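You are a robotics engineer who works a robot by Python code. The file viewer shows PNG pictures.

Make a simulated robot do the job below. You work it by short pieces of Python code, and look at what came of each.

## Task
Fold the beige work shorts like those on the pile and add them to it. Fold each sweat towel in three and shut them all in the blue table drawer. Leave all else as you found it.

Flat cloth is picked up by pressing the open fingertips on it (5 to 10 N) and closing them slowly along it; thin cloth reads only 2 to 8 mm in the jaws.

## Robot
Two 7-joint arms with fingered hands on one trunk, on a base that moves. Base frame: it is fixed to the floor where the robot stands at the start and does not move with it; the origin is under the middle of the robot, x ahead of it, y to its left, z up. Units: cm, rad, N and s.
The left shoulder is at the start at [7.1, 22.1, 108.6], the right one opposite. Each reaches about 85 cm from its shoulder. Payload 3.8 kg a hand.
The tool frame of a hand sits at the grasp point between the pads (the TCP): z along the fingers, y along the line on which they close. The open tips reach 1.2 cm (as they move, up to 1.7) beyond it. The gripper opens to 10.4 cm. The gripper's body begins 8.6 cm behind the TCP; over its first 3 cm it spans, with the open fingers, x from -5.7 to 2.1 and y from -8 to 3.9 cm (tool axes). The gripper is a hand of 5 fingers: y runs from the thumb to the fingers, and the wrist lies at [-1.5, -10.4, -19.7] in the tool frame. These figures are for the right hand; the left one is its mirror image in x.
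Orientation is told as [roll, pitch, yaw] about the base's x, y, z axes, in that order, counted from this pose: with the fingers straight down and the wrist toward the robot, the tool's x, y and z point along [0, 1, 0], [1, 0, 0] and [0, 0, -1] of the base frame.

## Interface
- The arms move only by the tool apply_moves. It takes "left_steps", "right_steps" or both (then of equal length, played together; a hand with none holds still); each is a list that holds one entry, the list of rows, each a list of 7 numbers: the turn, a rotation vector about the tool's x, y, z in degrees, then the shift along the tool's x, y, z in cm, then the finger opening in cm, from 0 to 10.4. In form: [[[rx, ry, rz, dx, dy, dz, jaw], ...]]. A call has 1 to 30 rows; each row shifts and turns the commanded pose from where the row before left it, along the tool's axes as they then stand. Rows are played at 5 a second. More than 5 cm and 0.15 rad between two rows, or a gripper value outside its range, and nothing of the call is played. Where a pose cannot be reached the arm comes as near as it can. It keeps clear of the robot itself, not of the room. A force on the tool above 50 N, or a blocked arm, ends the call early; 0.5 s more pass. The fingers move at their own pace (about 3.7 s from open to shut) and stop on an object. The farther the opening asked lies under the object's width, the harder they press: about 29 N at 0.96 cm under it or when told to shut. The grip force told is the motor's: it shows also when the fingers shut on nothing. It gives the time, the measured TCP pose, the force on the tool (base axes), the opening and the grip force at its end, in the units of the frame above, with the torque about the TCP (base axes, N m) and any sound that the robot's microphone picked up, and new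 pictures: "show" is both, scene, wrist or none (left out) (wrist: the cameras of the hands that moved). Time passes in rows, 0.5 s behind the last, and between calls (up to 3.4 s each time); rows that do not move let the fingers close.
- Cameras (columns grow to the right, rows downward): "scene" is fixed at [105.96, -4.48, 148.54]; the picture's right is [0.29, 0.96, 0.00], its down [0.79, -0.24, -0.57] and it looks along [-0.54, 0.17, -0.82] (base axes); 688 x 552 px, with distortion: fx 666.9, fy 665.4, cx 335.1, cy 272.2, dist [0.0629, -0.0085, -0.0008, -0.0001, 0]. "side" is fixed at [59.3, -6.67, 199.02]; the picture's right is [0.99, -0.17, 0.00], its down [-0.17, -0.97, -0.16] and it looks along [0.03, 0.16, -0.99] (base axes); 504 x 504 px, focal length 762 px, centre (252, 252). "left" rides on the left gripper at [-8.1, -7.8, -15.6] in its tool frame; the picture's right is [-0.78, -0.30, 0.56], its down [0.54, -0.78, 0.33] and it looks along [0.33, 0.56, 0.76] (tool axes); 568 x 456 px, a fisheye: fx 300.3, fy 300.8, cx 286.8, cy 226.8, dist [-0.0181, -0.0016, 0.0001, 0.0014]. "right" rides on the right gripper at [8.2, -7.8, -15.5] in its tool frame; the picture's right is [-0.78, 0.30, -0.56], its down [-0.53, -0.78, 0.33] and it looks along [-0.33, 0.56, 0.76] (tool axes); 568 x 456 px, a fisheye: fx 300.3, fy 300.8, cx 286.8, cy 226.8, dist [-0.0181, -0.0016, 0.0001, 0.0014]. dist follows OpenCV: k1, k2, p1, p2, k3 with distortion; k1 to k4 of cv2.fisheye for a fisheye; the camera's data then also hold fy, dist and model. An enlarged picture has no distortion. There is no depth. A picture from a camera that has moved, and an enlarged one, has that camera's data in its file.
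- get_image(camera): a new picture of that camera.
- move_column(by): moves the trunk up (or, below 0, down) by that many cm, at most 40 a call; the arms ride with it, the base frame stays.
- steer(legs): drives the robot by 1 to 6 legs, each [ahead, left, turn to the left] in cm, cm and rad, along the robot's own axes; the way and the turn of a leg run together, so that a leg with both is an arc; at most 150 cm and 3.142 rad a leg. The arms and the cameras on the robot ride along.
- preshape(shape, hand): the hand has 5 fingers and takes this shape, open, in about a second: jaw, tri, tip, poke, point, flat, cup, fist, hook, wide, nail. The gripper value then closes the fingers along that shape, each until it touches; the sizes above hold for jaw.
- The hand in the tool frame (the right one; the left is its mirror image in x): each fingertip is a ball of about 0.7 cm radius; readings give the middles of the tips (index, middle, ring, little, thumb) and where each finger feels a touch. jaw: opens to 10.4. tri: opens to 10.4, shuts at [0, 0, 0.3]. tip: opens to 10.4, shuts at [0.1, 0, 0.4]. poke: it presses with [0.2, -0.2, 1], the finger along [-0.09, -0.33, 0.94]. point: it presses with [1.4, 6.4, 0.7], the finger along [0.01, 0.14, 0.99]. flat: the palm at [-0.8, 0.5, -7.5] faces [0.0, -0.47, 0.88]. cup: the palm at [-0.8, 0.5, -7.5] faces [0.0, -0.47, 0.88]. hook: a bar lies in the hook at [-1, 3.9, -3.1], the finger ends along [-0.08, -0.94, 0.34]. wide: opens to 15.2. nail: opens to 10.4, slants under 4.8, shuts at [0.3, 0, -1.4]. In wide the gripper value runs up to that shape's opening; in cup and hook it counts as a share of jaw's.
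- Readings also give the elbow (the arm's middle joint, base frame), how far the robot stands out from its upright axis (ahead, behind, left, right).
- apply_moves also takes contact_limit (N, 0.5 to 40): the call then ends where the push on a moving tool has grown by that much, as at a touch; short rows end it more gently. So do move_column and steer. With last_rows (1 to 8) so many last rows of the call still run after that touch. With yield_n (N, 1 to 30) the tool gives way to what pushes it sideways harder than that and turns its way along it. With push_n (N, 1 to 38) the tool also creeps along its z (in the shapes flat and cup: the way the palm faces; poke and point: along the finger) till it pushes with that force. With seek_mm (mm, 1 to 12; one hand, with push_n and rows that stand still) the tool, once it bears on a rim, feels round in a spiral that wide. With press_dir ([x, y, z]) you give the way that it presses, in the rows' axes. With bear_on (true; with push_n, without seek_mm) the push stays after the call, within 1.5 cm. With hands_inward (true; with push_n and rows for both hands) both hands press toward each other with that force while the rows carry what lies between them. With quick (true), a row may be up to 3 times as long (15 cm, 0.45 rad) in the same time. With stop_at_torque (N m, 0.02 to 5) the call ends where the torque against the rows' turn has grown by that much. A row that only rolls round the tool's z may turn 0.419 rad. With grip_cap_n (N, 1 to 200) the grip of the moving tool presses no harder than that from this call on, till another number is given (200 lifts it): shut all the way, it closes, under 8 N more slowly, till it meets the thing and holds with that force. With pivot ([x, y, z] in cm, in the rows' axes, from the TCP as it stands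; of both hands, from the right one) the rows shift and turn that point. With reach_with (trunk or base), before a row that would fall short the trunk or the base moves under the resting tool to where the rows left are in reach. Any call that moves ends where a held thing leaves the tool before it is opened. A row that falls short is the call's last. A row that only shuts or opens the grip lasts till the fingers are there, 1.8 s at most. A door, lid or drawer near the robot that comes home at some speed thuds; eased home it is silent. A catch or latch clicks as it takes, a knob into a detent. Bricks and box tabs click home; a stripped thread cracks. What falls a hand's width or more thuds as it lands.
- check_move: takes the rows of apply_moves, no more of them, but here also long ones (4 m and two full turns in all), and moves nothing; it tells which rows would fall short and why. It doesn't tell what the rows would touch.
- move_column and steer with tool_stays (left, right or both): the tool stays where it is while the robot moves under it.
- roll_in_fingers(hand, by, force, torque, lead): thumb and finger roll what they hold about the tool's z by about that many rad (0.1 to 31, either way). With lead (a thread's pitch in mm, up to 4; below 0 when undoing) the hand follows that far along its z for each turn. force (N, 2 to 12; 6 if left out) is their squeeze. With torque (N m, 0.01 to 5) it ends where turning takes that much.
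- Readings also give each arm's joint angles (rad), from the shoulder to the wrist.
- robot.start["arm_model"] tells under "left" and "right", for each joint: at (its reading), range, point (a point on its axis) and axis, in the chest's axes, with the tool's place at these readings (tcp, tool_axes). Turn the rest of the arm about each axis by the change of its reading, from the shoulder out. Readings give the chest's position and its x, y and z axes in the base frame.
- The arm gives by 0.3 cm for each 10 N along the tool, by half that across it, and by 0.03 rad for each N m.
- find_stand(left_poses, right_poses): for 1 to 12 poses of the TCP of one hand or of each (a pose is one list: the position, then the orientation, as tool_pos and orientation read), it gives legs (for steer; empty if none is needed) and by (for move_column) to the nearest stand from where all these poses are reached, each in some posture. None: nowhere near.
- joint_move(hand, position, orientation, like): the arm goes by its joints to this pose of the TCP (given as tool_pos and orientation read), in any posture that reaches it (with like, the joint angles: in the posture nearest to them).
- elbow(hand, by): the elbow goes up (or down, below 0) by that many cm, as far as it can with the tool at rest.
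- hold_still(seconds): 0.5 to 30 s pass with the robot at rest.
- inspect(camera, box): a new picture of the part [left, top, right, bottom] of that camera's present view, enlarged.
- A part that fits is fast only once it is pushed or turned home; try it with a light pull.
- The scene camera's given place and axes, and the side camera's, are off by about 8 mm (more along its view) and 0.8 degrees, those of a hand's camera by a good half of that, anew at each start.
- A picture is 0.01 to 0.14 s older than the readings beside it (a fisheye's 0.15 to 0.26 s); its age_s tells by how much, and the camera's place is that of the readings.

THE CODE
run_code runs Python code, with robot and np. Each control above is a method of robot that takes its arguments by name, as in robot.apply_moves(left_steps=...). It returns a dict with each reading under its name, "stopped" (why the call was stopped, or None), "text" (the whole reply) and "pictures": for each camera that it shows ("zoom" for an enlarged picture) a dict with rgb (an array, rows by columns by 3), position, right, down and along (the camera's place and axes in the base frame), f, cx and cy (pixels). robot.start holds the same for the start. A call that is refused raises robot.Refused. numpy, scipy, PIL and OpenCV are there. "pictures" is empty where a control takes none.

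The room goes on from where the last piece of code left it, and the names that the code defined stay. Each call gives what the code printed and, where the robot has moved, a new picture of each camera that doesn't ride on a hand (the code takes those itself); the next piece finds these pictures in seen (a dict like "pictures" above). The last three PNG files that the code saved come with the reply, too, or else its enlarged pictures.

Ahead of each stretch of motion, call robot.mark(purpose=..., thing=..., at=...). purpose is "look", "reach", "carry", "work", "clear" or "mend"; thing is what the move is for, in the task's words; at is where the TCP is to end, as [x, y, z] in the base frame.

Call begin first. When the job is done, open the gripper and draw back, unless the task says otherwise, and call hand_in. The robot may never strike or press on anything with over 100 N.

Request:
begin()

```text
The code runs in /workdir/runs/start0.
time_s: 0.0
left_tool_pos: [51.89, 25.68, 95.51]
left_orientation: [-0.002, 0.002, 0.01]
left_ft_force: [0.0, 0.0, 0.0]
left_ft_torque: [0.0, 0.0, 0.0]
left_finger_gap: 10.37
left_finger_force: 0.1
left_shape: jaw
left_fingertips: [[-0.59, 5.8, 0.31], [1.12, 5.89, 0.33], [2.73, 6.01, -0.01], [4.31, 5.72, -1.9], [0.02, -5.91, 0.18]]
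left_joint angles: [0.925, 0.939, -0.347, 2.129, 0.901, -1.707, 0.658]
left_elbow: [20.99, 45.1, 96.7]
right_tool_pos: [50.9, -18.81, 92.67]
right_orientation: [0.003, -0.005, -0.007]
right_ft_force: [0.0, 0.0, 0.0]
right_ft_torque: [0.0, 0.0, 0.0]
right_finger_gap: 10.37
right_finger_force: 0.1
right_shape: jaw
right_fingertips: [[0.57, 5.82, 0.2], [-1.08, 5.86, 0.38], [-2.73, 5.92, 0.06], [-4.28, 5.75, -1.9], [-0.04, -5.9, 0.2]]
right_joint angles: [1.019, 0.88, -0.6, 2.203, 0.805, -1.698, 0.859]
right_elbow: [23.09, -43.61, 96.6]
trunk travel left (down, up): [-17.0, 28.6]
robot x, y, heading: [-0.13, 0.56, -0.0]
stands out: [59.0, 32.0, 53.0, 51.0]
chest position: [3.18, 0.0, 109.43]
chest axes: [[0.9771, 0.0, -0.2127], [0.0, 1.0, 0.0], [0.2127, 0.0, 0.9771]]
at 0 s; pictures: scene, side
```

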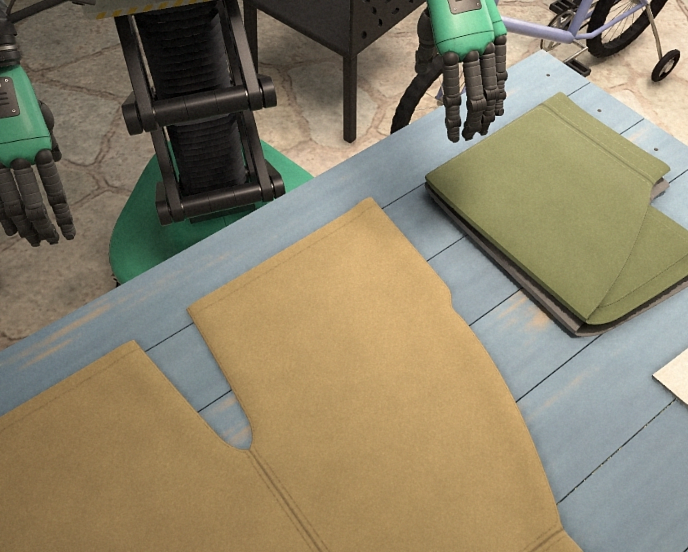

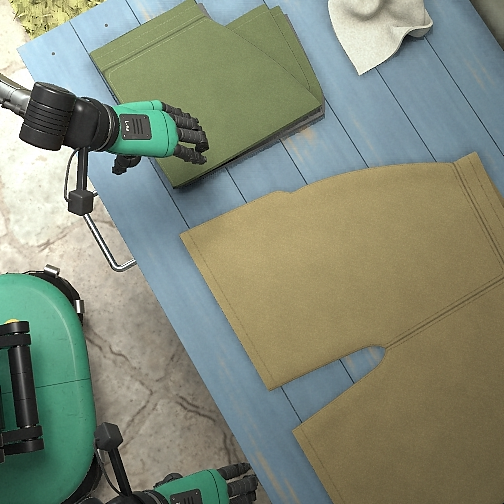

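```python
import numpy as np, cv2
from PIL import Image
print(robot.start.keys())
for k,v in robot.start['pictures'].items():
    print(k, {a:(b if a!='rgb' else b.shape) for a,b in v.items()})
print(robot.start['arm_model'])
L=robot.get_image(camera='left'); R=robot.get_image(camera='right')
print(L['text']); 
for n,p in (('left',L),('right',R)):
    v=p['pictures'][n]
    print(n, {a:(b if a!='rgb' else b.shape) for a,b in v.items()})
    Image.fromarray(v['rgb']).resize((1136,912),Image.LANCZOS).save(f'{n}0.png')
```

```text
dict_keys(['stopped', 'text', 'time_s', 'left_tool_pos', 'left_orientation', 'left_ft_force', 'left_ft_torque', 'left_finger_gap', 'left_finger_force', 'left_shape', 'left_fingertips', 'left_joint angles', 'left_elbow', 'right_tool_pos', 'right_orientation', 'right_ft_force', 'right_ft_torque', 'right_finger_gap', 'right_finger_force', 'right_shape', 'right_fingertips', 'right_joint angles', 'right_elbow', 'trunk travel left (down, up)', 'robot x, y, heading', 'stands out', 'chest position', 'chest axes', 'pictures', 'arm_model'])
scene {'position': array([105.96,  -4.48, 148.54]), 'right': array([0.2949, 0.9555, 0.    ]), 'down': array([ 0.7877, -0.2431, -0.566 ]), 'along': array([-0.5408,  0.1669, -0.8244]), 'f': 666.9, 'cx': 335.1, 'cy': 272.2, 'fy': 665.4, 'dist': array([ 0.0629, -0.0085, -0.0008, -0.0001,  0.    ]), 'model': 'radial', 'age_s': 0.126, 'rgb': (552, 688, 3)}
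right {'position': array([ 43.11, -10.57, 108.04]), 'right': array([ 0.2876, -0.7801,  0.5555]), 'down': array([-0.7783, -0.5285, -0.3391]), 'along': array([ 0.5582, -0.3348, -0.7592]), 'f': 300.3, 'cx': 286.8, 'cy': 226.8, 'fy': 300.8, 'dist': array([-0.0181, -0.0016,  0.0001,  0.0014]), 'model': 'fisheye', 'age_s': 0.24, 'rgb': (456, 568, 3)}
left {'position': array([ 44.24,  17.53, 111.15]), 'right': array([-0.2881, -0.7805, -0.5549]), 'down': array([-0.7832,  0.5255, -0.3325]), 'along': array([ 0.5511,  0.3389, -0.7626]), 'f': 300.3, 'cx': 286.8, 'cy': 226.8, 'fy': 300.8, 'dist': array([-0.0181, -0.0016,  0.0001,  0.0014]), 'model': 'fisheye', 'age_s': 0.192, 'rgb': (456, 568, 3)}
side {'position': array([ 59.3 ,  -6.67, 199.02]), 'right': array([ 0.9859, -0.1673,  0.    ]), 'down': array([-0.1651, -0.9727, -0.163 ]), 'along': array([ 0.0273,  0.1607, -0.9866]), 'f': 761.5, 'cx': 252.0, 'cy': 252.0, 'age_s': 0.07, 'rgb': (504, 504, 3)}
{'left': {'at': [0.9252, 0.93829, -0.34802, 2.13017, 0.90059, -1.70746, 0.65747], 'range': [[-1.15192, 2.96706], [-0.40143, 2.56563], [-2.56563, 2.56563], [0.03491, 2.51327], [-2.86234, 2.86234], [-2.00713, 2.00713], [-3.00197, 3.00197]], 'point': [[3.96, 15.21, 0.02], [3.96, 22.11, 0.02], [8.1, 29.17, -3.09], [20.08, 45.06, -8.63], [26.85, 40.48, -1.41], [36.1, 27.13, 13.86], [40.27, 27.15, 10.27]], 'axis': [[0.0, -1.0, 0.0], [0.6015, 0.0, 0.7989], [-0.4723, -0.8065, 0.3556], [0.4005, -0.5557, -0.7285], [-0.4149, 0.5989, -0.685], [-0.3914, -0.7971, -0.4598], [-0.7572, -0.005, 0.6532]], 'slides': [False, False, False, False, False, False, False], 'tcp': [50.5, 25.71, -3.2], 'tool_axes': [[-0.0098, 0.9999, -0.0036], [0.9773, 0.0103, 0.2116], [0.2116, -0.0015, -0.9773]]}, 'right': {'at': [1.01927, 0.88052, -0.60022, 2.20295, 0.80407, -1.69855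, 0.85888], 'range': [[-1.15192, 2.96706], [-0.40143, 2.56563], [-2.56563, 2.56563], [0.03491, 2.51327], [-2.86234, 2.86234], [-2.00713, 2.00713], [-3.00197, 3.00197]], 'point': [[3.96, -15.21, 0.02], [3.96, -22.11, 0.02], [8.72, -28.87, -2.9], [22.18, -43.56, -8.31], [28.32, -36.95, -2.19], [35.62, -20.32, 10.75], [39.81, -20.32, 7.19]], 'axis': [[0.0, -1.0, 0.0], [-0.5237, 0.0, -0.8519], [0.5425, -0.771, -0.3335], [-0.2463, -0.5255, 0.8144], [0.3273, 0.7458, 0.5802], [0.4861, -0.6595, 0.5734], [0.7619, -0.0014, -0.6476]], 'slides': [False, False, False, False, False, False, False], 'tcp': [50.13, -18.82, -6.2], 'tool_axes': [[0.0064, 1.0, 0.0054], [0.9758, -0.0075, 0.2187], [0.2188, 0.0039, -0.9758]]}}
taken
left {'position': array([ 44.24,  17.53, 111.15]), 'right': array([-0.2881, -0.7805, -0.5549]), 'down': array([-0.7832,  0.5255, -0.3325]), 'along': array([ 0.5511,  0.3389, -0.7626]), 'f': 300.3, 'cx': 286.8, 'cy': 226.8, 'fy': 300.8, 'dist': array([-0.0181, -0.0016,  0.0001,  0.0014]), 'model': 'fisheye', 'age_s': 0.192, 'rgb': (456, 568, 3)}
right {'position': array([ 43.11, -10.57, 108.04]), 'right': array([ 0.2876, -0.7801,  0.5555]), 'down': array([-0.7783, -0.5285, -0.3391]), 'along': array([ 0.5582, -0.3348, -0.7592]), 'f': 300.3, 'cx': 286.8, 'cy': 226.8, 'fy': 300.8, 'dist': array([-0.0181, -0.0016,  0.0001,  0.0014]), 'model': 'fisheye', 'age_s': 0.24, 'rgb': (456, 568, 3)}
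at 0 s; pictures: left0.png, right0.png
```

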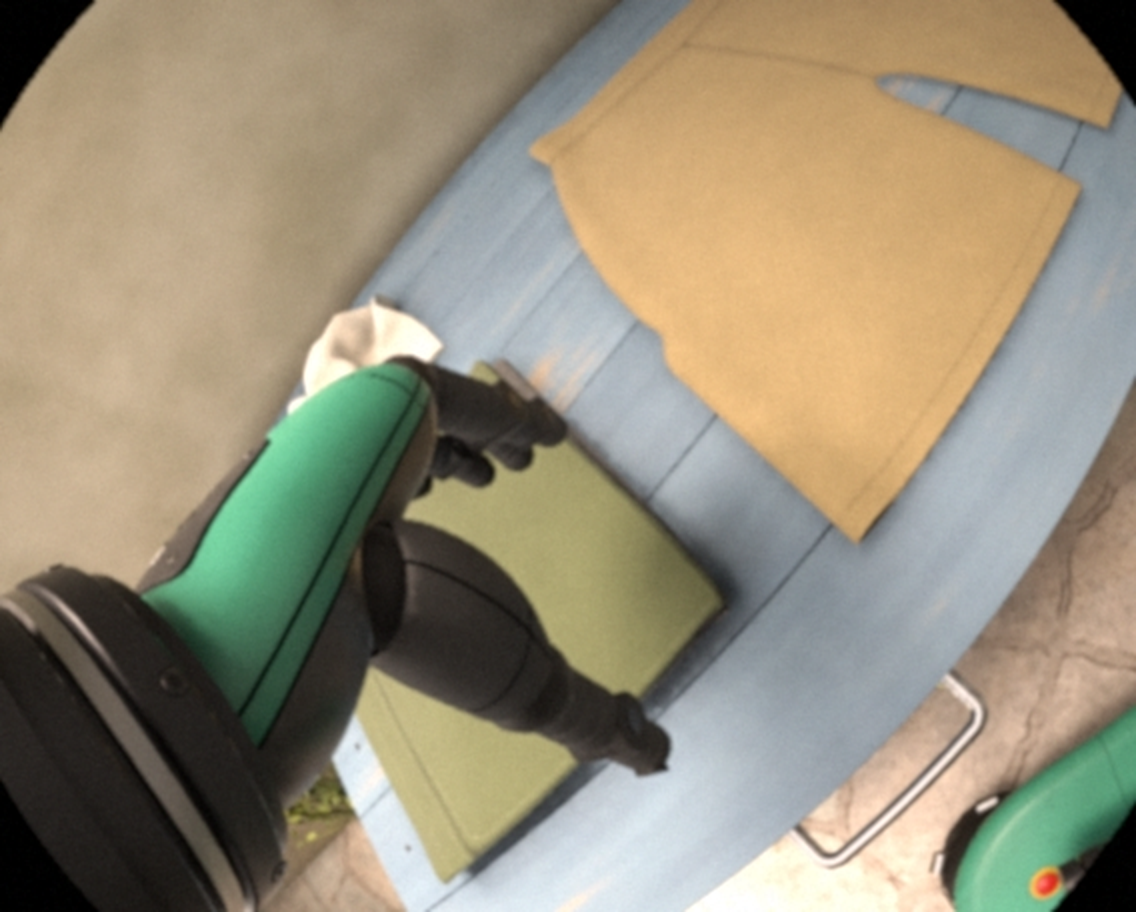

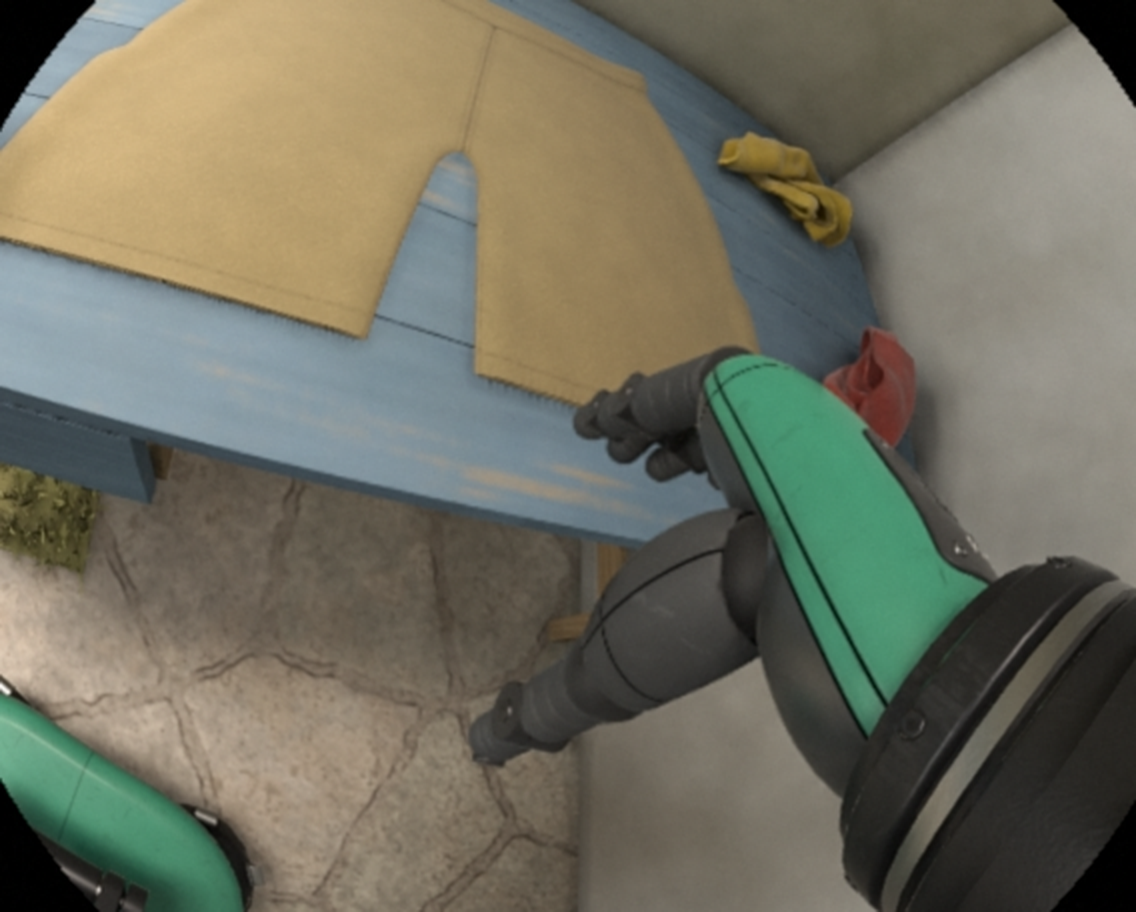

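```python
def zoom(cam, box, name):
    z=robot.inspect(camera=cam, box=box)
    p=z['pictures']['zoom']
    Image.fromarray(p['rgb']).save(name+'.png')
    return p
z1=zoom('right',[345,50,445,140],'z1')
z2=zoom('right',[390,150,480,240],'z2')
z3=zoom('side',[310,0,450,100],'z3')
print({a:(b if a!='rgb' else b.shape) for a,b in z1.items()})
```

```text
{'position': array([ 43.11, -10.57, 108.04]), 'right': array([ 0.2876, -0.7801,  0.5555]), 'down': array([-0.7783, -0.5285, -0.3391]), 'along': array([ 0.5582, -0.3348, -0.7592]), 'f': 1176.1, 'cx': -238.2, 'cy': 910.9, 'age_s': 0.24, 'rgb': (568, 568, 3)}
at 0 s; pictures: z1.png, z2.png, z3.png
```

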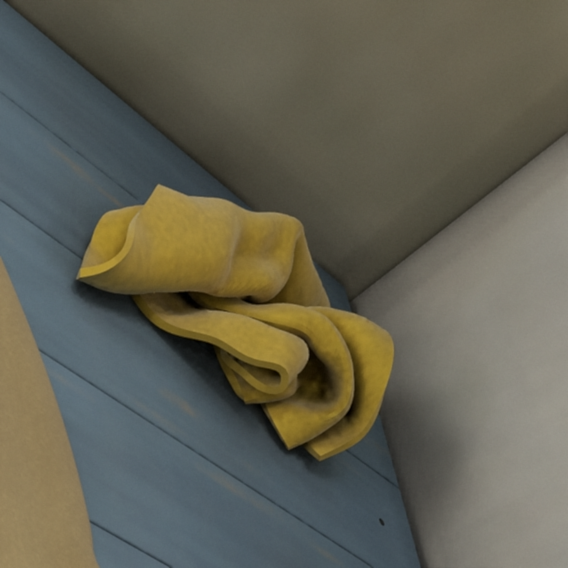

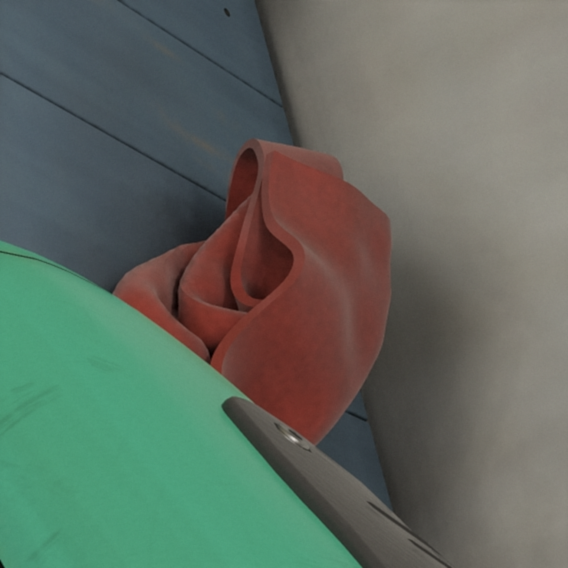

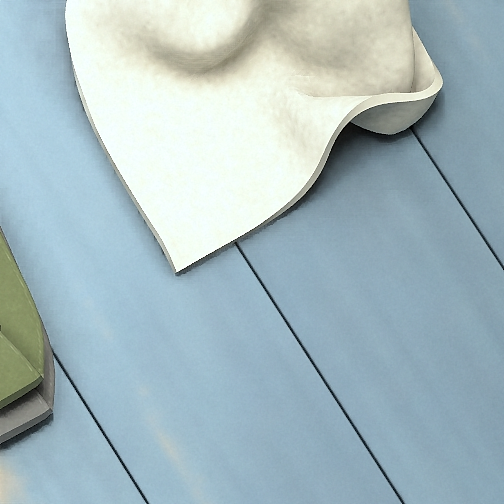

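```python
z1=zoom('side',[80,0,340,210],'z1')
z2=zoom('scene',[410,80,688,350],'z2')
z3=zoom('scene',[560,150,688,345],'z3')
```

```text
at 0 s; pictures: z1.png, z2.png, z3.png
```

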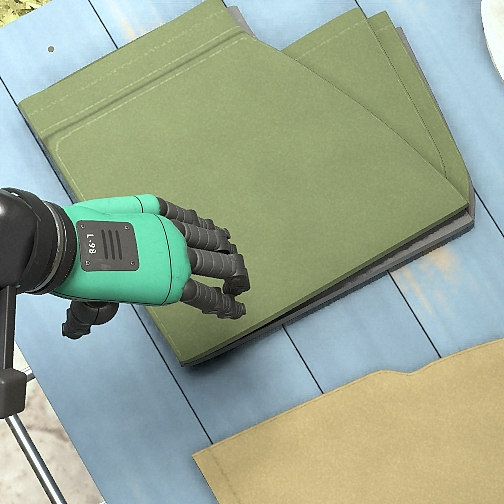

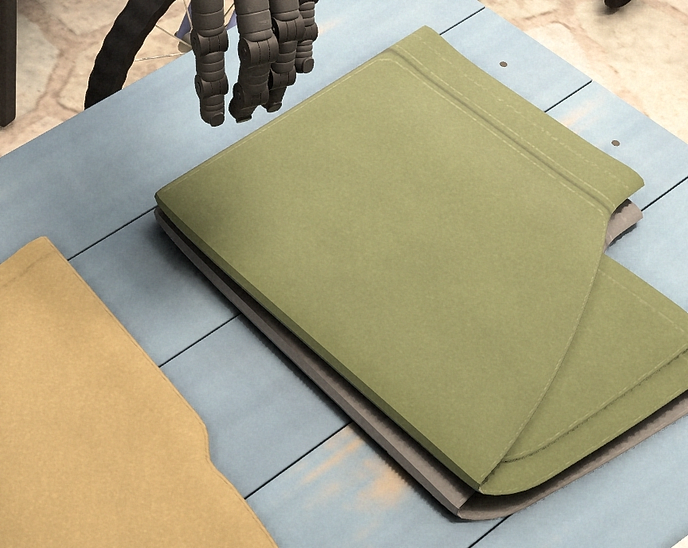

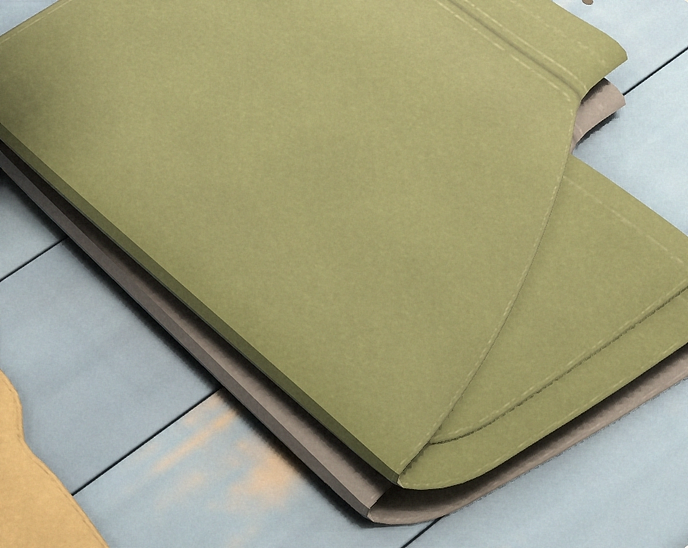

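```python
def ray(p,u,v):
    fx=p['f']; fy=p.get('fy',fx)
    m=p.get('model')
    pt=np.array([[[u,v]]],float)
    K=np.array([[fx,0,p['cx']],[0,fy,p['cy']],[0,0,1.]])
    if m=='fisheye':
        xd=(u-p['cx'])/fx; yd=(v-p['cy'])/fy
        td=np.hypot(xd,yd); k=p['dist']; t=td
        for _ in range(20):
            t=td/(1+k[0]*t**2+k[1]*t**4+k[2]*t**6+k[3]*t**8)
        d=np.array([np.sin(t)*xd/max(td,1e-9),np.sin(t)*yd/max(td,1e-9),np.cos(t)])
    elif m=='radial':
        x,y=cv2.undistortPoints(pt,K,np.array(p['dist']))[0,0]; d=np.array([x,y,1])
    else:
        d=np.array([(u-p['cx'])/fx,(v-p['cy'])/fy,1])
    w=d[0]*np.array(p['right'])+d[1]*np.array(p['down'])+d[2]*np.array(p['along'])
    return np.array(p['position'],float), w/np.linalg.norm(w)
def proj(p,P):
    P=np.asarray(P,float); d=P-np.array(p['position'])
    x=d@np.array(p['right']); y=d@np.array(p['down']); z=d@np.array(p['along'])
    fx=p['f']; fy=p.get('fy',fx); m=p.get('model')
    if m=='fisheye':
        r=np.hypot(x,y); t=np.arctan2(r,z); k=p['dist']
        td=t*(1+k[0]*t**2+k[1]*t**4+k[2]*t**6+k[3]*t**8)
        u=p['cx']+fx*td*x/np.maximum(r,1e-9); v=p['cy']+fy*td*y/np.maximum(r,1e-9)
        bad=t>1.15
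    else:
        bad=z<=1
        z=np.where(bad,1,z)
        x=x/z;y=y/z
        if m=='radial':
            k1,k2,p1,p2,k3=p['dist']; r2=x*x+y*y
            bad=bad|(r2>1)
            s=1+k1*r2+k2*r2**2+k3*r2**3
            x,y=x*s+2*p1*x*y+p2*(r2+2*x*x), y*s+p1*(r2+2*y*y)+2*p2*x*y
        u=p['cx']+fx*x; v=p['cy']+fy*y
    return np.stack([np.where(bad,-1e4,u),np.where(bad,-1e4,v)],-1)
def onz(p,u,v,z):
    o,d=ray(p,u,v); return o+d*(z-o[2])/d[2]
def tri(*obs):
    A=np.zeros((3,3)); b=np.zeros(3); rs=[]
    for p,u,v in obs:
        o,d=ray(p,u,v); M=np.eye(3)-np.outer(d,d); A+=M; b+=M@o; rs.append((o,M))
    P=np.linalg.solve(A,b)
    return P.round(2), [round(float(np.linalg.norm(M@(P-o))),2) for o,M in rs]
S0=robot.start['pictures']
sc,sd,l0,r0=S0['scene'],S0['side'],S0['left'],S0['right']
print('hem outer L', tri((sc,372,197),(sd,180,235),(l0,429,271)))
print('hem inner L', tri((sc,187,308),(sd,270,390),(l0,540,93),(r0,183,168)))
print('hem inner R', tri((sc,135,340),(sd,293,430),(l0,555,63),(r0,238,187)))
print('crotch', tri((sc,247,449),(sd,385,348),(l0,438,40),(r0,230,76)))
print('white corner', tri((sc,652,376),(sd,360,75),(l0,221,173)))
print('pile corner', tri((sc,426,178),(sd,174,187),(l0,362,301)))
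print('table corner', tri((sc,541,50),(sd,17,49)))
print('handle', tri((sd,116,268),(l0,490,357)), tri((sd,88,222),(l0,415,430)))
```

```text
hem outer L (array([51.72, 17.53, 81.05]), [0.18, 0.42, 0.5])
hem inner L (array([61.72, -8.67, 80.52]), [0.65, 0.28, 0.88, 0.28])
hem inner R (array([ 64.06, -15.22,  80.49]), [0.45, 0.21, 0.51, 0.09])
crotch (array([80.39, -5.44, 80.26]), [0.77, 0.19, 1.03, 0.29])
white corner (array([84.86, 39.17, 80.22]), [0.34, 0.4, 0.69])
pile corner (array([52.06, 24.8 , 82.9 ]), [0.1, 0.34, 0.4])
table corner (array([30.04, 52.84, 80.37]), [0.17, 0.17])
handle (array([39.51, 15.79, 68.62]), [0.27, 0.27]) (array([ 47.7 ,  11.02, 130.58]), [1.54, 1.54])
at 0 s; pictures: none, as the robot has not moved
```

```python
from PIL import ImageDraw
ZT=80.0
e=[onz(sd,17,49,ZT),onz(sd,135,262,ZT),onz(sd,272,503,ZT)]
print(e)
e2=[onz(sc,541,50,ZT),onz(sc,0,353,ZT)]
print(e2)
e3=[onz(r0,0,193,ZT),onz(r0,320,270,ZT)]
print(e3)
for E in (e,e2,e3):
    d=E[0]-E[-1]; print(np.arctan2(d[1],d[0])-np.pi/2)
```

```text
[array([29.90452163, 52.84715903, 80.        ]), array([44.09107453, 14.23091768, 80.        ]), array([ 59.15980527, -25.46789505,  80.        ])]
[array([29.61733964, 53.36189468, 80.        ]), array([ 60.4540949 , -30.20894359,  80.        ])]
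[array([48.06418924,  6.19424287, 80.        ]), array([ 61.0415443 , -29.31169081,  80.        ])]
0.3575066215822891
0.3534907372737188
0.3504144201831154
at 0 s; pictures: none, as the robot has not moved
```

```python
TH=0.354
EA=np.array([np.cos(TH),np.sin(TH),0]); EB=np.array([-np.sin(TH),np.cos(TH),0]); EZ=np.array([0,0,1.])
def W(a,b,z): return a*EA+b*EB+z*EZ
def T(P):
    P=np.asarray(P,float); return np.array([P@EA,P@EB,P[2]]).round(2)
def ortho(p,z=ZT,ar=(35,135),br=(-125,55),s=6,grid=10,name=None,pts=None):
    # picture: up = +a (away from robot), left = +b
    aa=np.arange(ar[1],ar[0],-1/s); bb=np.arange(br[1],br[0],-1/s)
    B,A=np.meshgrid(bb,aa)
    P=A[...,None]*EA+B[...,None]*EB+z*EZ
    uv=proj(p,P).astype(np.float32)
    im=cv2.remap(np.ascontiguousarray(p['rgb']),uv[...,0],uv[...,1],cv2.INTER_CUBIC)
    if grid:
        I=Image.fromarray(im); D=ImageDraw.Draw(I,'RGBA')
        for a in range(int(np.ceil(ar[0]/grid))*grid,int(ar[1])+1,grid):
            y=(ar[1]-a)*s; D.line([(0,y),(im.shape[1],y)],fill=(255,255,255,70)); D.text((2,y-11),str(a),fill=(255,0,0,255))
        for b in range(int(np.ceil(br[0]/grid))*grid,int(br[1])+1,grid):
            x=(br[1]-b)*s; D.line([(x,0),(x,im.shape[0])],fill=(255,255,255,70)); D.text((x+2,2),str(b),fill=(255,0,0,255))
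        for q in (pts or []):
            x=(br[1]-q[1])*s; y=(ar[1]-q[0])*s; D.ellipse([x-3,y-3,x+3,y+3],outline=(255,0,255,255),width=2)
        im=np.array(I)
    if name: Image.fromarray(im).save(name+'.png')
    return im
a=ortho(sd,name='o1'); b=ortho(r0,name='o2'); c=ortho(l0,name='o3')
```

```text
at 0 s; pictures: o1.png, o2.png, o3.png
```

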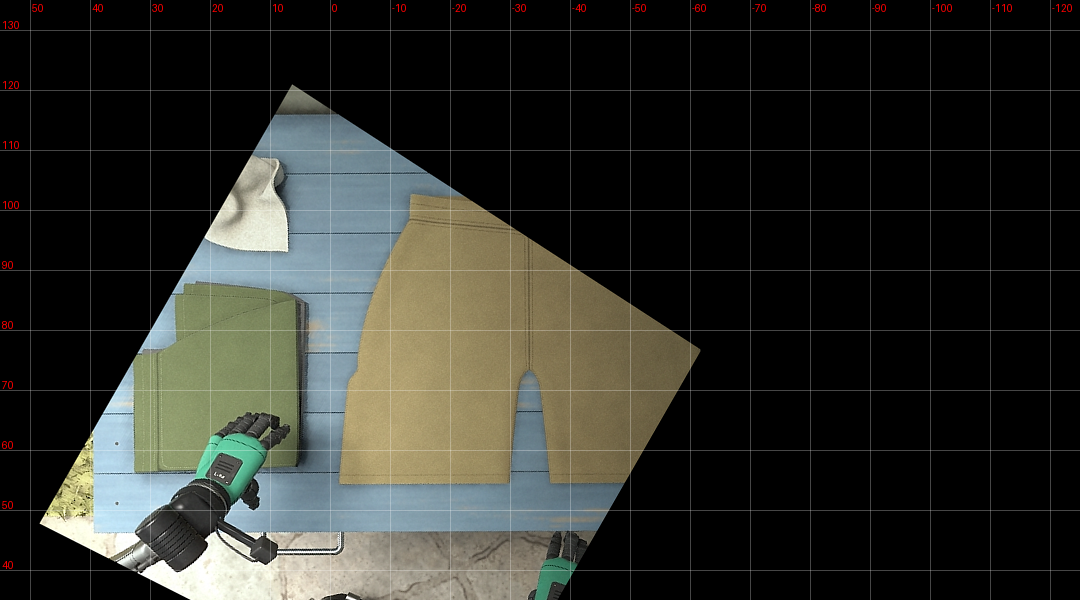

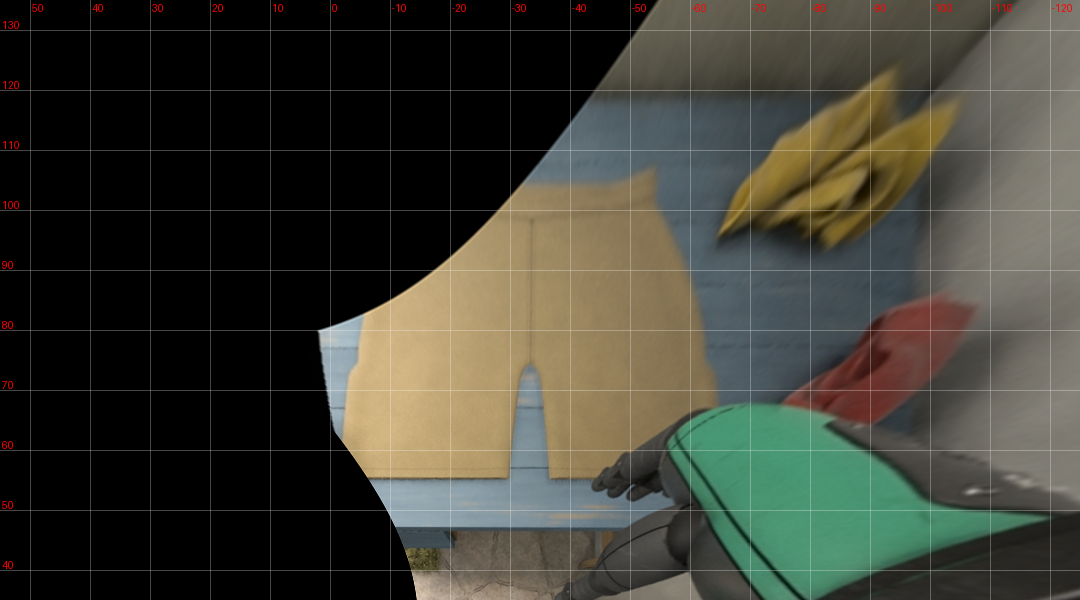

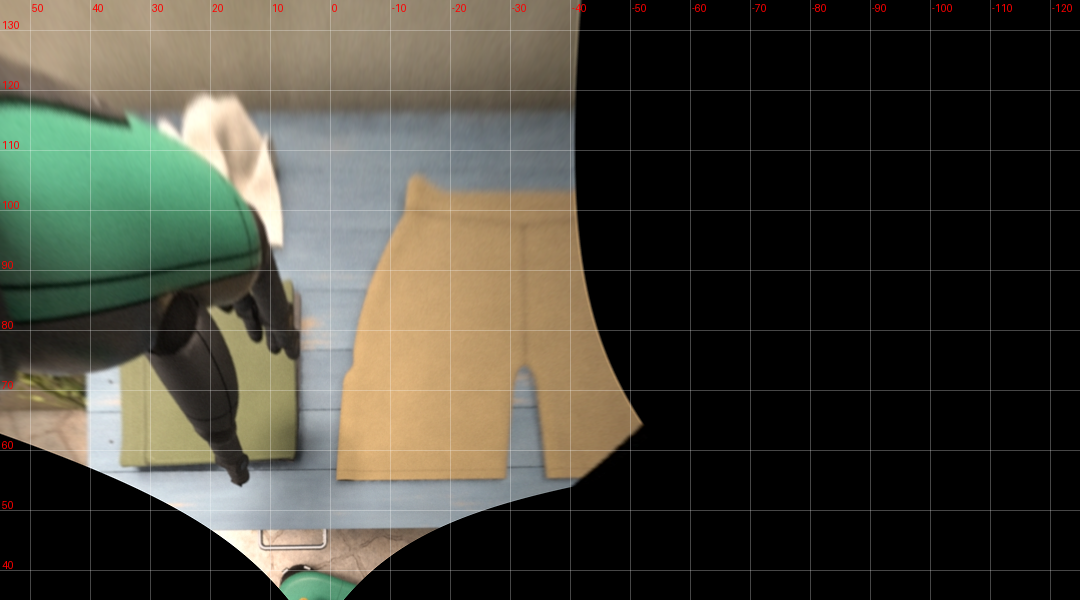

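```python
z1=zoom('scene',[90,0,330,300],'z1')
z2=zoom('side',[0,200,200,504],'z2')
z3=zoom('right',[0,150,200,400],'z3')
from scipy.spatial.transform import Rotation as Rot
R0=np.array([[0,1,0],[1,0,0],[0,0,-1.]]).T
def Rof(o): return Rot.from_euler('xyz',o).as_matrix()@R0
def Oof(R): return Rot.from_matrix(R@R0.T).as_euler('xyz')
for a,b in ((100,-52),(100,-14),(102,-75)):
  for h in ('left','right'):
    r=robot.find_stand(**{h+'_poses':[list(W(a,b,80.5))+[0,0,TH]]})
    print(a,b,h,r['text'])
```

```text
100 -52 left legs: [[45.0, -37.5, 0.0]]
by: 0.0
100 -52 right legs: [[37.5, -22.5, 0.0], [0.0, 0.0, 0.524]]
by: -10.0
100 -14 left legs: [[22.5, 0.0, 0.0], [0.0, 0.0, -0.262]]
by: -10.0
100 -14 right legs: [[22.5, 15.0, 0.0], [0.0, 0.0, 0.524]]
by: -10.0
102 -75 left legs: [[45.0, -52.5, 0.0], [0.0, 0.0, -0.262]]
by: -10.0
102 -75 right legs: [[52.5, -37.5, 0.0], [0.0, 0.0, 0.524]]
by: 0.0
at 0 s; pictures: scene, side, z1.png, z2.png, z3.png
```

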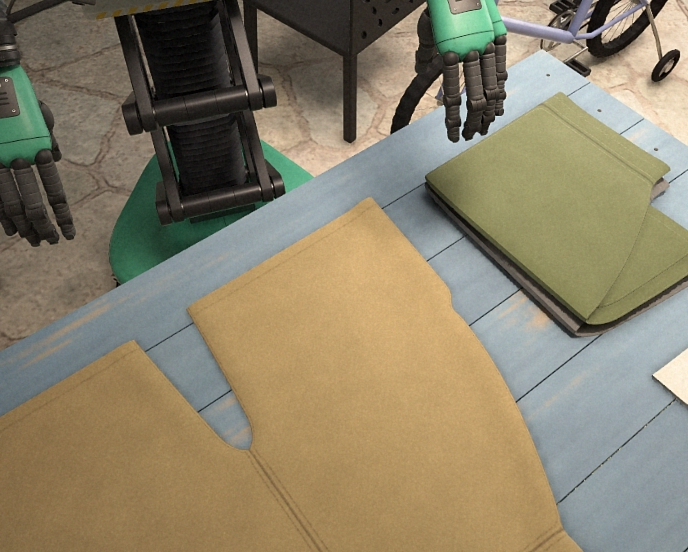

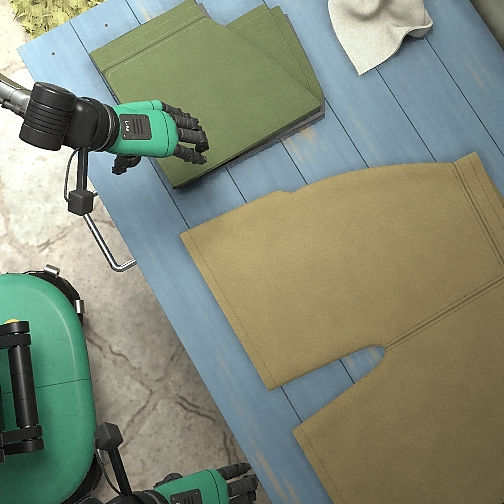

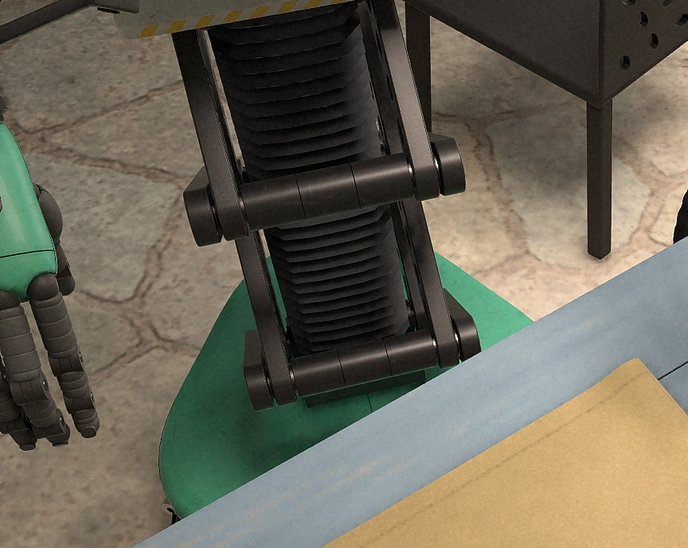

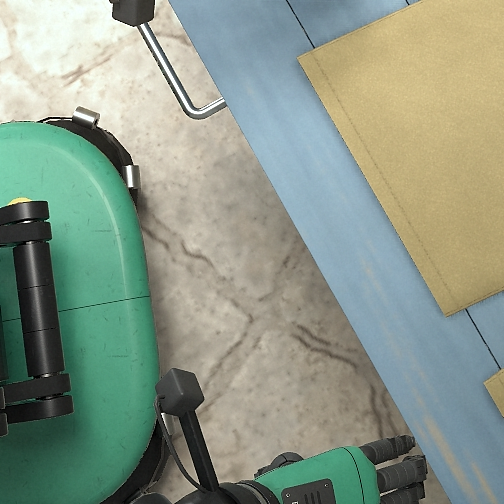

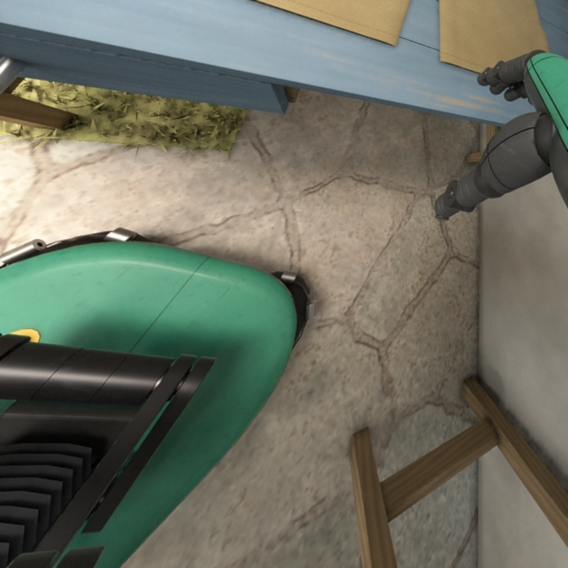

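```python
z3r=z3
print({a:(b if a!='rgb' else b.shape) for a,b in z3.items()})
for uv in [(362,432),(470,381),(484,420),(385,510),(478,330),(478,560),(466,158),(70,122)]:
    print(uv, T(onz(z3r,*uv,0)))
za=zoom('right',[60,300,330,456],'z1')
zb=zoom('left',[380,250,568,456],'z2')
print('knee', tri((sc,130,117),(sd,35,450)), tri((sc,270,93),(sd,25,325)))
for u,v in [(88,372),(95,420),(40,275),(80,305)]:
    print(onz(sd,u,v,25))
```

```text
{'position': array([ 43.11, -10.57, 108.04]), 'right': array([ 0.2876, -0.7801,  0.5555]), 'down': array([-0.7783, -0.5285, -0.3391]), 'along': array([ 0.5582, -0.3348, -0.7592]), 'f': 222.5, 'cx': 476.9, 'cy': 90.7, 'age_s': 0.24, 'rgb': (568, 568, 3)}
(362, 432) [-31.73 -54.16   0.  ]
(470, 381) [-32.72 -93.69   0.  ]
(484, 420) [ -45.26 -100.32   -0.  ]
(385, 510) [-50.39 -64.01   0.  ]
(478, 330) [-18.61 -97.58   0.  ]
(478, 560) [-74.72 -97.4    0.  ]
(466, 158) [ 52.73 -89.9    0.  ]
(70, 122) [53.38 33.3   0.  ]
knee (array([ 24.75, -11.57,  79.2 ]), [0.29, 0.29]) (array([25.66,  8.59, 79.3 ]), [1.25, 1.25])
[23.01972075  0.79919006 25.        ]
[23.15552422 -9.97180577 25.        ]
[15.04412531 24.55229826 25.        ]
[23.22527725 16.13671359 25.        ]
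at 0 s; pictures: z1.png, z2.png
```

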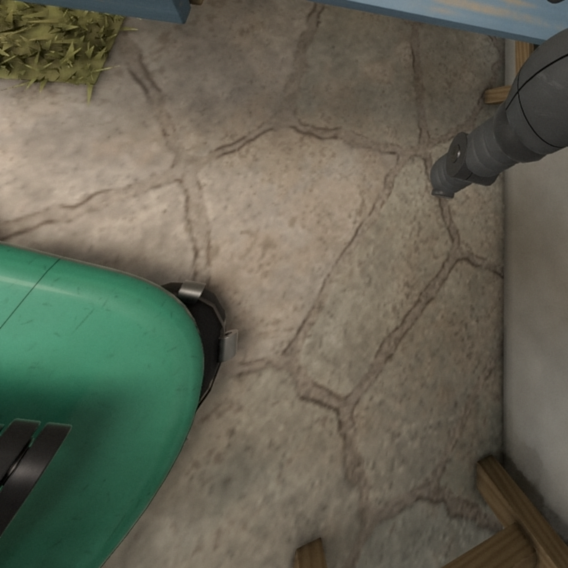

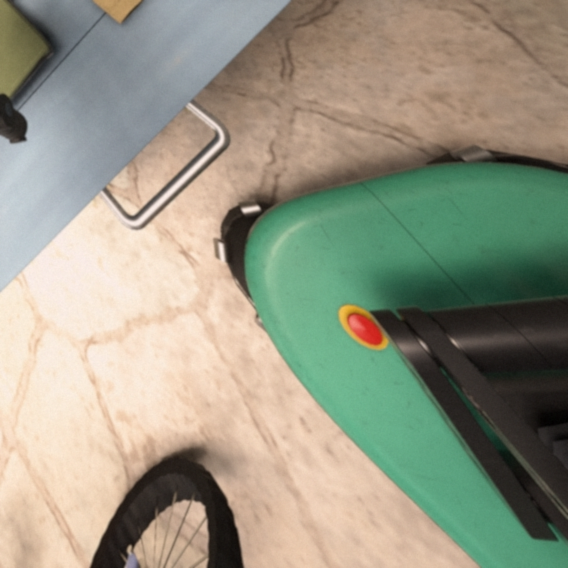

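```python
pa=zoom('scene',[90,0,330,300],'z1')
pb=zoom('side',[0,300,120,480],'z2')
pc=zoom('right',[0,330,120,456],'z3')
```

```text
at 0 s; pictures: z1.png, z2.png, z3.png
```

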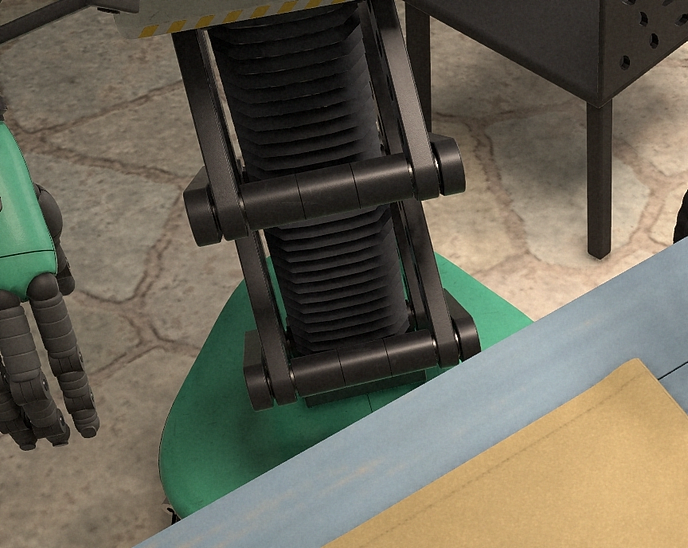

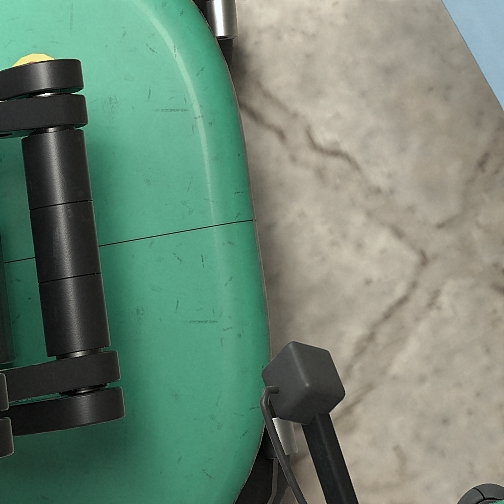

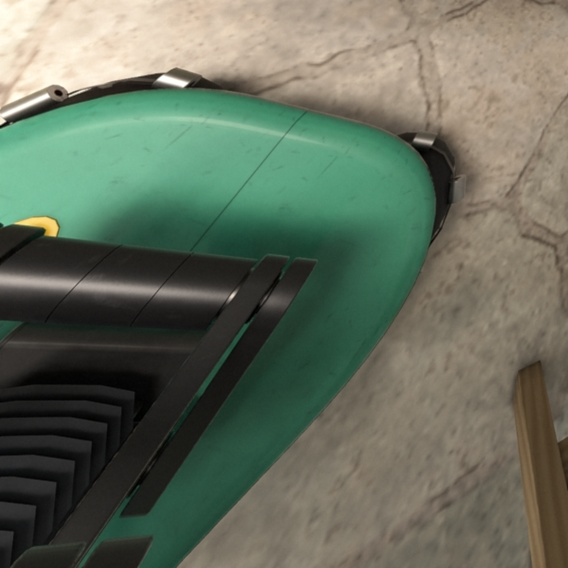

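```python
print('lower axle', tri((pa,340,362),(pb,70,277),(pc,160,280)), tri((pa,385,352),(pb,60,203),(pc,85,278)))
print('upper axle right end', tri((pa,205,215),(pb,-10,440)))
for z in (60,65,70,75,80): print(z,onz(pa,330,190,z), onz(pa,240,25,z+20))
AM=robot.start['arm_model']
def fk(h,q):
    m=AM[h]; Rr=np.eye(3); t=np.zeros(3); pts=[]; axs=[]
    for i in range(7):
        p=np.array(m['point'][i]); ax=np.array(m['axis'][i]); ax=ax/np.linalg.norm(ax)
        pts.append(Rr@p+t); axs.append(Rr@ax)
        Ri=Rot.from_rotvec(ax*(q[i]-m['at'][i])).as_matrix()
        t=t+Rr@(p-Ri@p); Rr=Rr@Ri
    return Rr@np.array(m['tcp'])+t, Rr@np.array(m['tool_axes']).T, np.array(pts), np.array(axs)
for h in ('left','right'):
    p,Rr,pts,axs=fk(h,np.zeros(7)); print(h,p.round(1)); print(Rr.round(2)); print(pts.round(1)); print(axs.round(2))
```

```text
lower axle (array([16.03, -2.79, 47.82]), [0.21, 1.13, 1.31]) (array([15.68,  2.13, 47.3 ]), [0.27, 0.92, 1.16])
upper axle right end (array([ 16.22, -11.88,  71.55]), [0.38, 0.38])
60 [ 2.82694077  0.57748859 60.        ] [ 1.71271345 -4.29598051 80.        ]
65 [ 8.65103492  0.29188386 65.        ] [ 9.31756365 -4.30940475 85.        ]
70 [1.44751291e+01 6.27912435e-03 7.00000000e+01] [16.92241385 -4.32282899 90.        ]
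75 [20.29922322 -0.27932561 75.        ] [24.52726405 -4.33625323 95.        ]
80 [26.12331737 -0.56493034 80.        ] [ 32.13211425  -4.34967747 100.        ]
left [  0.5  20.6 -84. ]
[[ 0.   0.8 -0.6]
 [ 1.  -0.   0. ]
 [ 0.  -0.6 -0.8]]
[[  4.   15.2   0. ]
 [  4.   22.1   0. ]
 [  4.   22.1  -8.7]
 [  6.9  22.1 -29.2]
 [  4.   22.1 -39.7]
 [  4.   22.1 -62. ]
 [  4.   22.1 -67.5]]
[[ 0. -1.  0.]
 [ 1.  0.  0.]
 [-0.  0.  1.]
 [-0. -1.  0.]
 [-0. -0.  1.]
 [-0. -1. -0.]
 [-0. -0.  1.]]
right [  0.5 -20.6 -84. ]
[[ 0.   0.8 -0.6]
 [ 1.  -0.   0. ]
 [ 0.  -0.6 -0.8]]
[[  4.  -15.2   0. ]
 [  4.  -22.1   0. ]
 [  4.  -22.1  -8.7]
 [  6.9 -22.1 -29.2]
 [  4.  -22.1 -39.7]
 [  4.  -22.1 -62. ]
 [  4.  -22.1 -67.5]]
[[ 0. -1.  0.]
 [-1.  0. -0.]
 [ 0.  0. -1.]
 [-0. -1. -0.]
 [ 0.  0. -1.]
 [-0. -1.  0.]
 [ 0.  0. -1.]]
at 0 s; pictures: none, as the robot has not moved
```

```python
pa=zoom('left',[245,40,315,110],'z1')
pb=zoom('side',[420,135,504,219],'z2')
pc=zoom('scene',[330,175,420,260],'z3')
```

```text
at 0 s; pictures: z1.png, z2.png, z3.png
```

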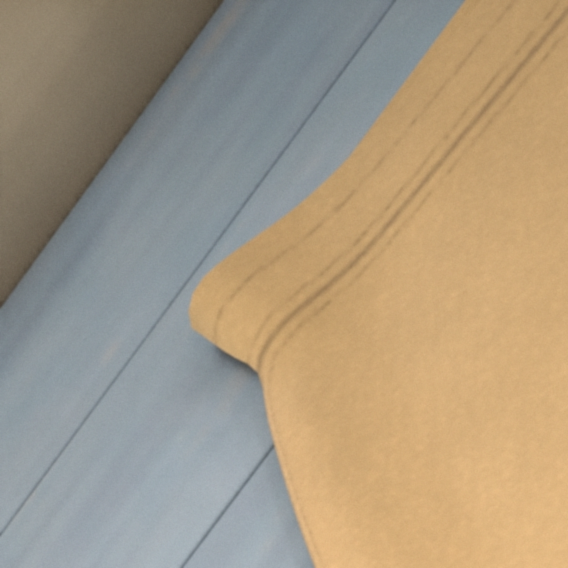

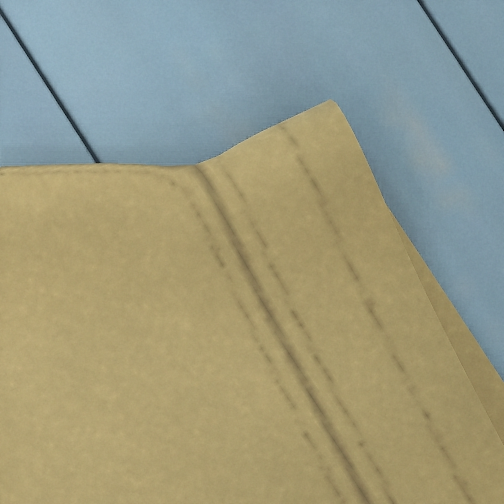

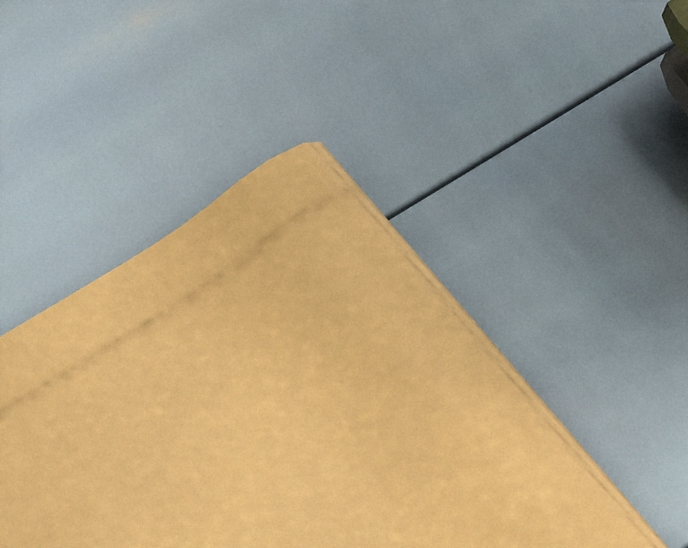

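```python
pa=zoom('right',[140,130,210,200],'z1')
pb=zoom('right',[280,10,350,80],'z2')
pc=zoom('scene',[470,230,620,350],'z3')
```

```text
at 0 s; pictures: z1.png, z2.png, z3.png
```

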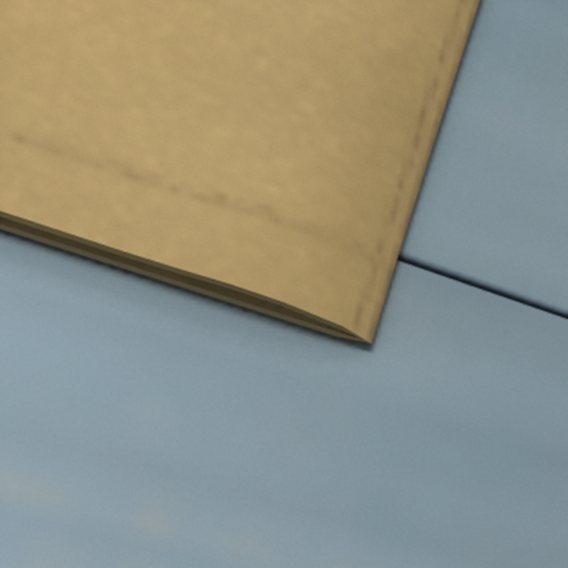

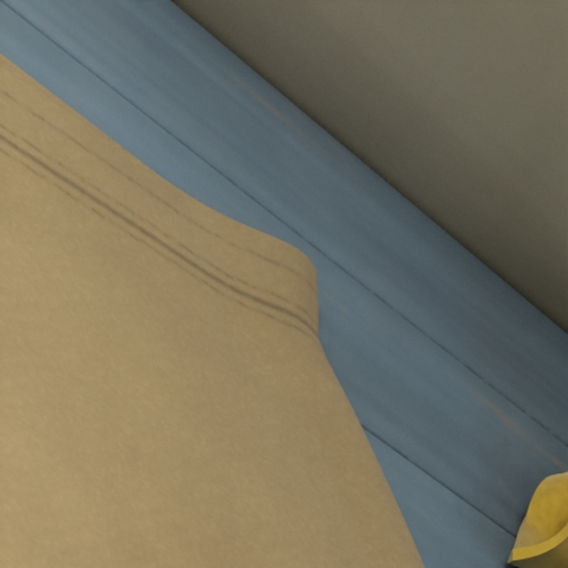

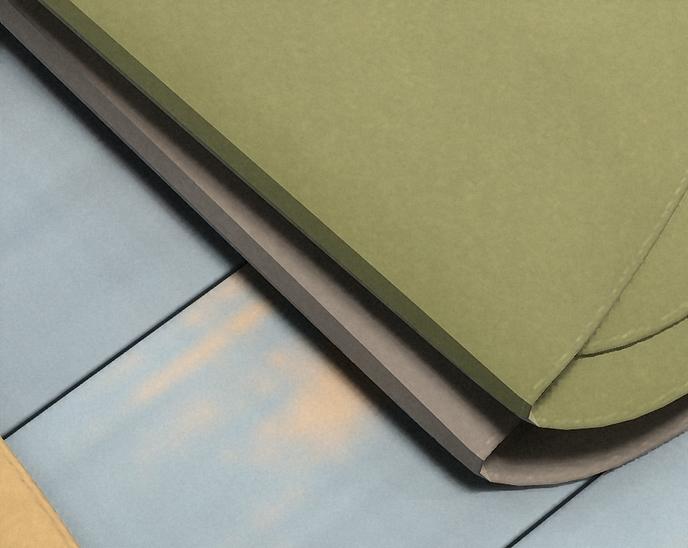

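```python
p1=zoom('side',[80,0,340,210],'z1')
p2=zoom('scene',[410,80,688,350],'z2')
def TT(*o):
    P,e=tri(*o); return T(P),e
print('waist near', TT((p1,18,103),(p2,425,26)))
print('waist far', TT((p1,222,-2),(p2,644,181)))
print('fold near', TT((p1,180,362),(p2,155,194)))
print('fold far', TT((p1,469,201),(p2,478,484)))
print('notch', TT((p1,281,52),(p2,604,253)))
print('hem corners', T(onz(p1,360,9,82)), T(onz(p1,386,12,81.7)))
print('grey fold far', TT((p1,474,222),(p2,456,514)))
print('shorts side cam', [T(onz(sd,*uv,80.4)) for uv in [(180,235),(270,390),(293,430),(385,348),(475,152),(453,162)]])
```

```text
waist near (array([56.49, 31.41, 82.77]), [0.23, 0.23])
waist far (array([75.71, 30.79, 83.35]), [0.18, 0.18])
fold near (array([57.3 ,  4.89, 83.37]), [0.03, 0.03])
fold far (array([84.43,  4.94, 83.1 ]), [0.07, 0.07])
notch (array([77.78, 24.42, 82.64]), [0.2, 0.2])
hem corners [85.49 24.58 82.  ] [87.36 23.38 81.7 ]
grey fold far (array([84.49,  3.82, 80.97]), [0.03, 0.03])
shorts side cam [array([54.56, -1.77, 80.4 ]), array([ 54.79, -29.79,  80.4 ]), array([ 54.81, -36.71,  80.4 ]), array([ 73.41, -33.13,  80.4 ]), array([102.44, -13.6 ,  80.4 ]), array([ 98.47, -13.24,  80.4 ])]
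at 0 s; pictures: z1.png, z2.png
```

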